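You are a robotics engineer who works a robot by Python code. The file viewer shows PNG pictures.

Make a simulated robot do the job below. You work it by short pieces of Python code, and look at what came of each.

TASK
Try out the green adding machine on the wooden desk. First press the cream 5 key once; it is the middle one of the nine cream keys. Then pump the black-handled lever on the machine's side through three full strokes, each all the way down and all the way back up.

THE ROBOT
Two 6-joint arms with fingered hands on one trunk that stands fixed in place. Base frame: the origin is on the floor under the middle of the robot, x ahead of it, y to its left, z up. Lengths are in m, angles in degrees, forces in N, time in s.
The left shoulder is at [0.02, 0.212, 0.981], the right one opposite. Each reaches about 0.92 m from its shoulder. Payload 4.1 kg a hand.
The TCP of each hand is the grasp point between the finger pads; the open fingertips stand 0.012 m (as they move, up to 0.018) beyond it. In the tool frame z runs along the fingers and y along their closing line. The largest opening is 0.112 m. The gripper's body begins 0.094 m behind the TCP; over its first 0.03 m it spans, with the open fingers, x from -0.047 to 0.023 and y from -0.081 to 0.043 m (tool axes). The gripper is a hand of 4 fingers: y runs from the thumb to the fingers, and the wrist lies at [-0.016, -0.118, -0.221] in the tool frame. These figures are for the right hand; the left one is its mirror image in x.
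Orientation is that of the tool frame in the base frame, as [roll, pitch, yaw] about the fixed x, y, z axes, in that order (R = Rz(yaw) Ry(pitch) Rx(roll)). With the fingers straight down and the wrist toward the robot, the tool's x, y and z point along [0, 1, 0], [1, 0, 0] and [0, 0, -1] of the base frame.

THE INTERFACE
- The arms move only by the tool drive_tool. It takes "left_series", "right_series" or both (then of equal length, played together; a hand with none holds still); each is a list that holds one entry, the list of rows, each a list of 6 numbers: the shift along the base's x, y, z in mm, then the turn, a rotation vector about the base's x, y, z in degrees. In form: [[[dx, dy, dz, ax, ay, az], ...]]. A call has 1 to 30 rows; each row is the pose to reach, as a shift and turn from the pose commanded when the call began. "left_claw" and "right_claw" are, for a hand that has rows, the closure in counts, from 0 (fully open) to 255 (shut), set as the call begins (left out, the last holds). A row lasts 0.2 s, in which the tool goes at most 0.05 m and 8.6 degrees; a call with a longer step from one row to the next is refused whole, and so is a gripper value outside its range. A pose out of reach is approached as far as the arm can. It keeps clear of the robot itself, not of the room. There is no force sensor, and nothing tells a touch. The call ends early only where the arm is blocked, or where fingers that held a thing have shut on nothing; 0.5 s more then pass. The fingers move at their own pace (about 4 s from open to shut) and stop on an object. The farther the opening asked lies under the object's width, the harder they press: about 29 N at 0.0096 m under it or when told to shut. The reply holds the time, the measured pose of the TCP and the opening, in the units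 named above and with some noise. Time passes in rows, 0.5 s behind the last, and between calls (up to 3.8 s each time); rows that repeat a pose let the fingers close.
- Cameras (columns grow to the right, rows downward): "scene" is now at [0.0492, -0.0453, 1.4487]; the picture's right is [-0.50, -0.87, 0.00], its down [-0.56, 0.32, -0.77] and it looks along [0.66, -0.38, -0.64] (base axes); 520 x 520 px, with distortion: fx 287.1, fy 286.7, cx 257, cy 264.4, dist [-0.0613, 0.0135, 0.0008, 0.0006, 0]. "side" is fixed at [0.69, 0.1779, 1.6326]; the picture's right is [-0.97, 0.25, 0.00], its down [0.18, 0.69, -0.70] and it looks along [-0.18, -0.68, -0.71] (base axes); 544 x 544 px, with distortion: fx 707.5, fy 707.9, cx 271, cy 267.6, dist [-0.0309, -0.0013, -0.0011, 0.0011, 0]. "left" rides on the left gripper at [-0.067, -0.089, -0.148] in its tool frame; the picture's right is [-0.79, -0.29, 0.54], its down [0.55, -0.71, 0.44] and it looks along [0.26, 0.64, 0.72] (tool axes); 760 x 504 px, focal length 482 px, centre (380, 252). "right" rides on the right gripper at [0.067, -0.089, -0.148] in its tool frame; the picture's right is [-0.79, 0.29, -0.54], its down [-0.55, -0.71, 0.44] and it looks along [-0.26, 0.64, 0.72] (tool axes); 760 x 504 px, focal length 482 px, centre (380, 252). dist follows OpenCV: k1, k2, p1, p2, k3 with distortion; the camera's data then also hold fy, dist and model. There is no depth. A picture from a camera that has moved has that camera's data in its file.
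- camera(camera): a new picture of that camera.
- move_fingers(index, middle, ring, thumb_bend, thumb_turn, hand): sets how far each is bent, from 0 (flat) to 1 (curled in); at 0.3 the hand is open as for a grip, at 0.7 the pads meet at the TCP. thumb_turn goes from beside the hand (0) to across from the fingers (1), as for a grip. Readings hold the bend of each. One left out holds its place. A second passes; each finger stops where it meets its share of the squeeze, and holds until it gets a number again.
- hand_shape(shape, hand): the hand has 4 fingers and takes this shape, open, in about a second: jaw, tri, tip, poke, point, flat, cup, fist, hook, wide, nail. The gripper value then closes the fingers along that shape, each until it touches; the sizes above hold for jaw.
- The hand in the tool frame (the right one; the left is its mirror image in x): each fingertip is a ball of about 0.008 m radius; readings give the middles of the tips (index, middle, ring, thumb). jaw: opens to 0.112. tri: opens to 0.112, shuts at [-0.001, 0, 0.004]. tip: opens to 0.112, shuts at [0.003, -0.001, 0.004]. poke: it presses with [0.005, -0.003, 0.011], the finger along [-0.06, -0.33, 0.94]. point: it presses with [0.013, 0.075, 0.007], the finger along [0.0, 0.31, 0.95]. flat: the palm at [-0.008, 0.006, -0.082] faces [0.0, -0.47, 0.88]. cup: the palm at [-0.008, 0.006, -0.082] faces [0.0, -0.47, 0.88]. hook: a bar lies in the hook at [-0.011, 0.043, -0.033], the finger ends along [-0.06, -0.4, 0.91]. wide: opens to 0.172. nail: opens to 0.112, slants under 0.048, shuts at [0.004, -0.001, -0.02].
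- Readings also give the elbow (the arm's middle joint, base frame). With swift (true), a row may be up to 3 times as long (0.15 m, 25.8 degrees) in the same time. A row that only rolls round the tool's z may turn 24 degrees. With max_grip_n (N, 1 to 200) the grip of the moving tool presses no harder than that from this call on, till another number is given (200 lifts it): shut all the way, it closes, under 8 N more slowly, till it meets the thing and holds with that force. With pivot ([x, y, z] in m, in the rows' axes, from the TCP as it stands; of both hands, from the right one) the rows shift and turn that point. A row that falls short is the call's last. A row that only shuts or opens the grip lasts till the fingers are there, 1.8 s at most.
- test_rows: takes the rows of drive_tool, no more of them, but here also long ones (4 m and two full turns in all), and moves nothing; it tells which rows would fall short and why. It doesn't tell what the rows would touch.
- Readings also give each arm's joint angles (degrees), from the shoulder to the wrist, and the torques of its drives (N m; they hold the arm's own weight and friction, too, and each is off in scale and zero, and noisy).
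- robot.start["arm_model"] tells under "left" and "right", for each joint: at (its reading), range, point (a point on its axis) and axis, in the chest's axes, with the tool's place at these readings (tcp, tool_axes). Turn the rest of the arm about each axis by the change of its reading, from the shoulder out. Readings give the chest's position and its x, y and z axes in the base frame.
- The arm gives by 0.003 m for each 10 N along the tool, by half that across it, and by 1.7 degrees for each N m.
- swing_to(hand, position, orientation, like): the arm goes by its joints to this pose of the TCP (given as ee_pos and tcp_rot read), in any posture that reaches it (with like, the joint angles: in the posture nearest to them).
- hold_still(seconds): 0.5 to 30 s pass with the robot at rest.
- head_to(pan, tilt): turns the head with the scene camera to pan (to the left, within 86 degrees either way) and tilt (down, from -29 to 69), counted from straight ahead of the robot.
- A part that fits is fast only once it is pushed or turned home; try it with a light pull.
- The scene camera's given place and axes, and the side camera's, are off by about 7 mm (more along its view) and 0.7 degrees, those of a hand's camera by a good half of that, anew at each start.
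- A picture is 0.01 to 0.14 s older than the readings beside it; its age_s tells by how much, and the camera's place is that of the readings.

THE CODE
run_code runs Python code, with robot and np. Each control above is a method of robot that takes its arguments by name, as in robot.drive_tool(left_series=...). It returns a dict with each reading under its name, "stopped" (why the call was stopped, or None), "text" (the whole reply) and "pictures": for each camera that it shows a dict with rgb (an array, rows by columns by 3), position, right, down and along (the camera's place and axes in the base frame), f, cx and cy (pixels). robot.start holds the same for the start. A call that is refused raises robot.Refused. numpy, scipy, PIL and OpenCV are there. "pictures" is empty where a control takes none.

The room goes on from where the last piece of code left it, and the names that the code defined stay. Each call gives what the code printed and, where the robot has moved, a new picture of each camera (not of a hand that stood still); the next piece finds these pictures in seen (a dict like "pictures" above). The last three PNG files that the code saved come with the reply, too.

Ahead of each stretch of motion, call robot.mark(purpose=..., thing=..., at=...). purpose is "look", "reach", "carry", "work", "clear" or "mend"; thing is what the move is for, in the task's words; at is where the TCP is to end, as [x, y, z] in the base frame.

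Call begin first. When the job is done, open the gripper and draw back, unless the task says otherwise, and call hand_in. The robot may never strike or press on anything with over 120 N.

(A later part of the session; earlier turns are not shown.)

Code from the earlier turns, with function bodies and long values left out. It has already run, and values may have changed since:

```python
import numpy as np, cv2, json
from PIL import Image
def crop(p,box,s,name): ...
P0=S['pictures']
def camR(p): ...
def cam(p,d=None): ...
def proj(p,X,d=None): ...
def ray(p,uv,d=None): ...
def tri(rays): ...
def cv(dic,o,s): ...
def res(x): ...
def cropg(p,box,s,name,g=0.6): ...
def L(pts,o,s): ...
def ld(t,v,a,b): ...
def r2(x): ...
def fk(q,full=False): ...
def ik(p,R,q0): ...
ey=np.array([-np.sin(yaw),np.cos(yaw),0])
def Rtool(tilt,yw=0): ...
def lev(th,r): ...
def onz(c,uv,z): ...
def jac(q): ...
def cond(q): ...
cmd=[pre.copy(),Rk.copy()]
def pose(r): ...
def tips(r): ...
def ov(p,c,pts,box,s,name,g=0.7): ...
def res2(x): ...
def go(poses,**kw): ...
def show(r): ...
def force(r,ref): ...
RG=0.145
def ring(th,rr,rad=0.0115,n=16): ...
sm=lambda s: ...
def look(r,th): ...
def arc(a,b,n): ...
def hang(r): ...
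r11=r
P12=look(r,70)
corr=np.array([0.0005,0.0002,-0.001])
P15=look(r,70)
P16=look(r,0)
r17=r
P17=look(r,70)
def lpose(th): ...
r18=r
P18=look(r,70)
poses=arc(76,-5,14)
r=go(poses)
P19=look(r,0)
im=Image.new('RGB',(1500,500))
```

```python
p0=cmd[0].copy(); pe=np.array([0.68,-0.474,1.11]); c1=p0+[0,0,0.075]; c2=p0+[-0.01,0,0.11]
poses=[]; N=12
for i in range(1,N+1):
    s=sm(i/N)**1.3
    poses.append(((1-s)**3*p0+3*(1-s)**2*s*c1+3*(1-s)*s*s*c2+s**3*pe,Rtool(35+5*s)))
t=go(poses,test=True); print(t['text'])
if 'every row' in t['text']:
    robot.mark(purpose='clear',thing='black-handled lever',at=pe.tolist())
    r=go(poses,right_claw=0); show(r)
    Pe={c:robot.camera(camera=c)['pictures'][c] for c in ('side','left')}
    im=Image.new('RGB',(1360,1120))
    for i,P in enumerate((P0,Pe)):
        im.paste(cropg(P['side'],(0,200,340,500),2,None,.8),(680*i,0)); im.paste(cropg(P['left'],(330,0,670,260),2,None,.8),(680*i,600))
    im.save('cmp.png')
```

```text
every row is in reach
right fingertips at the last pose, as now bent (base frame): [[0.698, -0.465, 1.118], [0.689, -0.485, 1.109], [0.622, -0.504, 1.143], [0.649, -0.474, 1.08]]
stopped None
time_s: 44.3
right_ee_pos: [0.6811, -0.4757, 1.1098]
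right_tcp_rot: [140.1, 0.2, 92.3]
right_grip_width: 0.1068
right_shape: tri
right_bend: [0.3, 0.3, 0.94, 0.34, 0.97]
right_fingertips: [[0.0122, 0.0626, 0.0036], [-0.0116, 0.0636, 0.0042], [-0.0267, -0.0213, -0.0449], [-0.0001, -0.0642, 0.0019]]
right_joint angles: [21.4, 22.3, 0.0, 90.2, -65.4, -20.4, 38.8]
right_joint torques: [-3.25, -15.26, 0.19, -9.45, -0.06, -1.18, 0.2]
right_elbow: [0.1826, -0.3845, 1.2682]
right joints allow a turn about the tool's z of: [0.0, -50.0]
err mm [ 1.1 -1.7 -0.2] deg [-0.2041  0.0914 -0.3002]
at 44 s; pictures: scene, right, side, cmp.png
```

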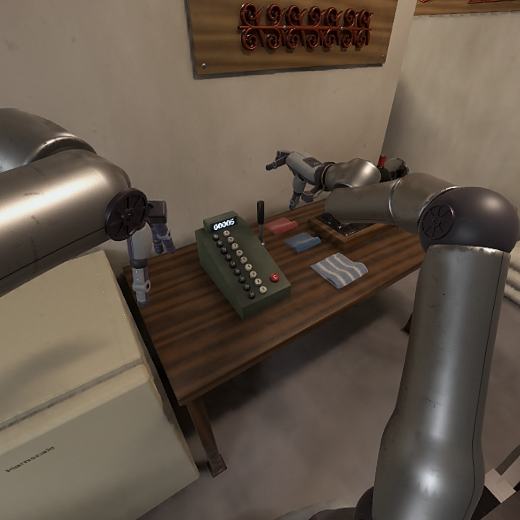

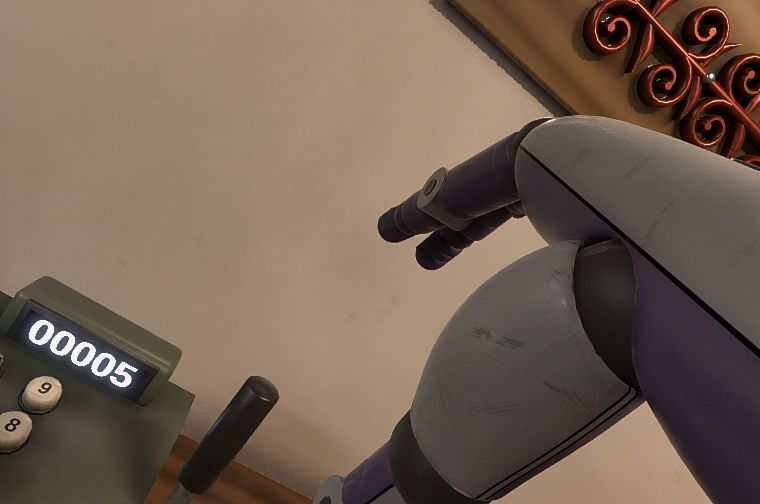

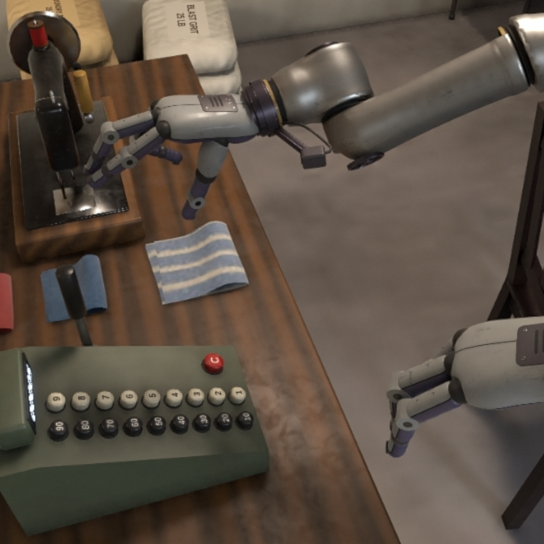

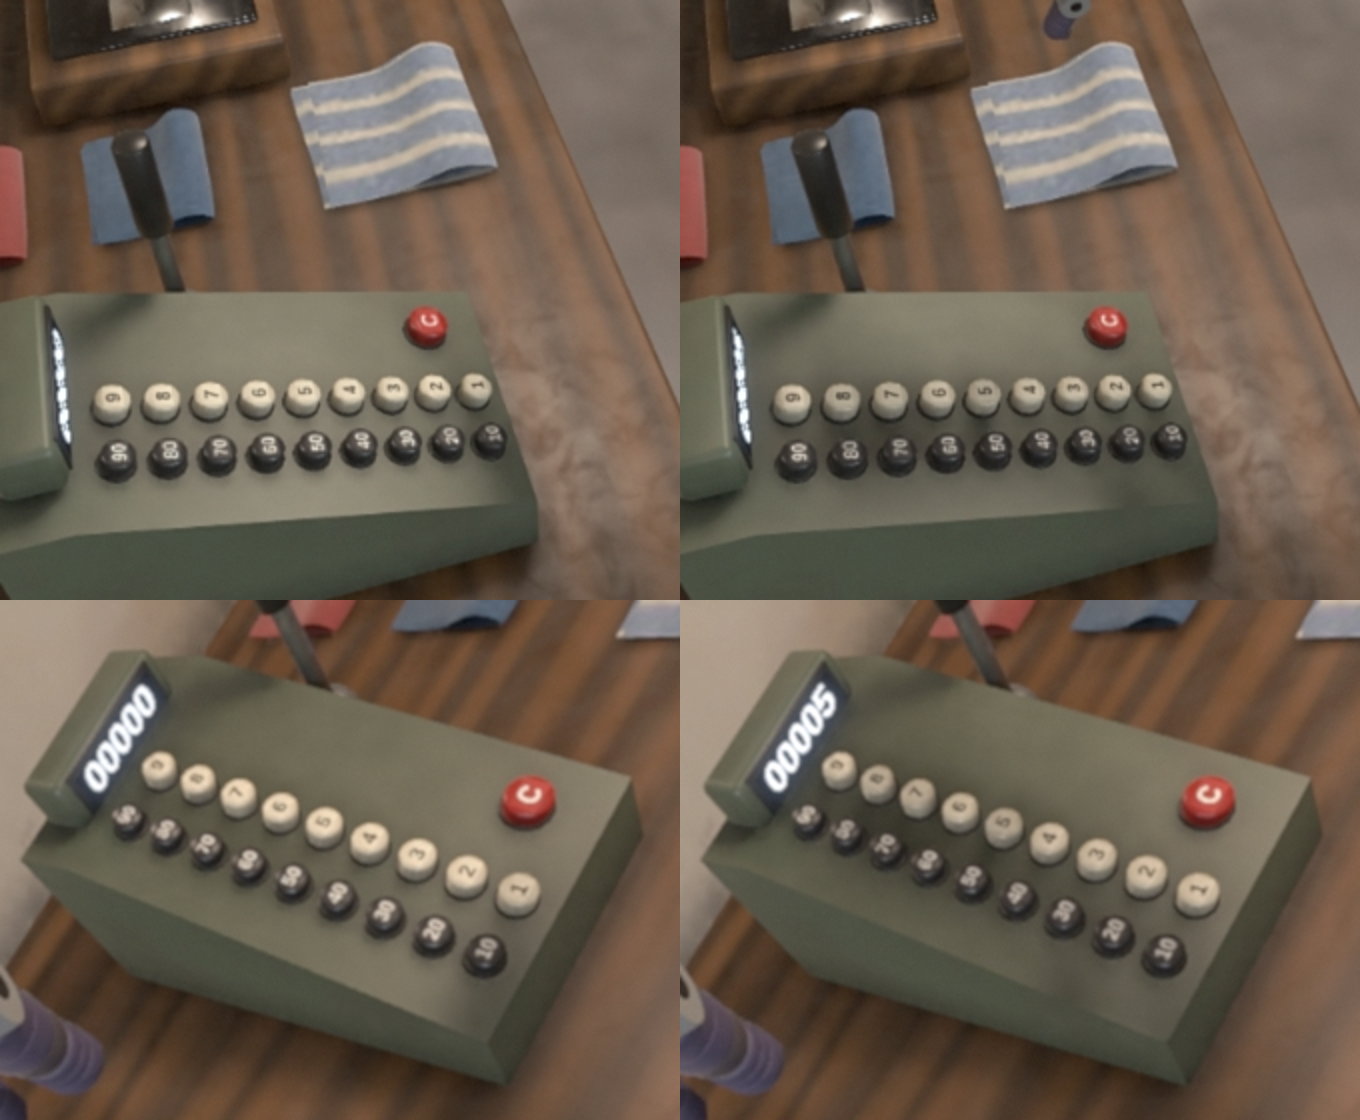

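Request:
hand_in()

```text
Handed in.
```

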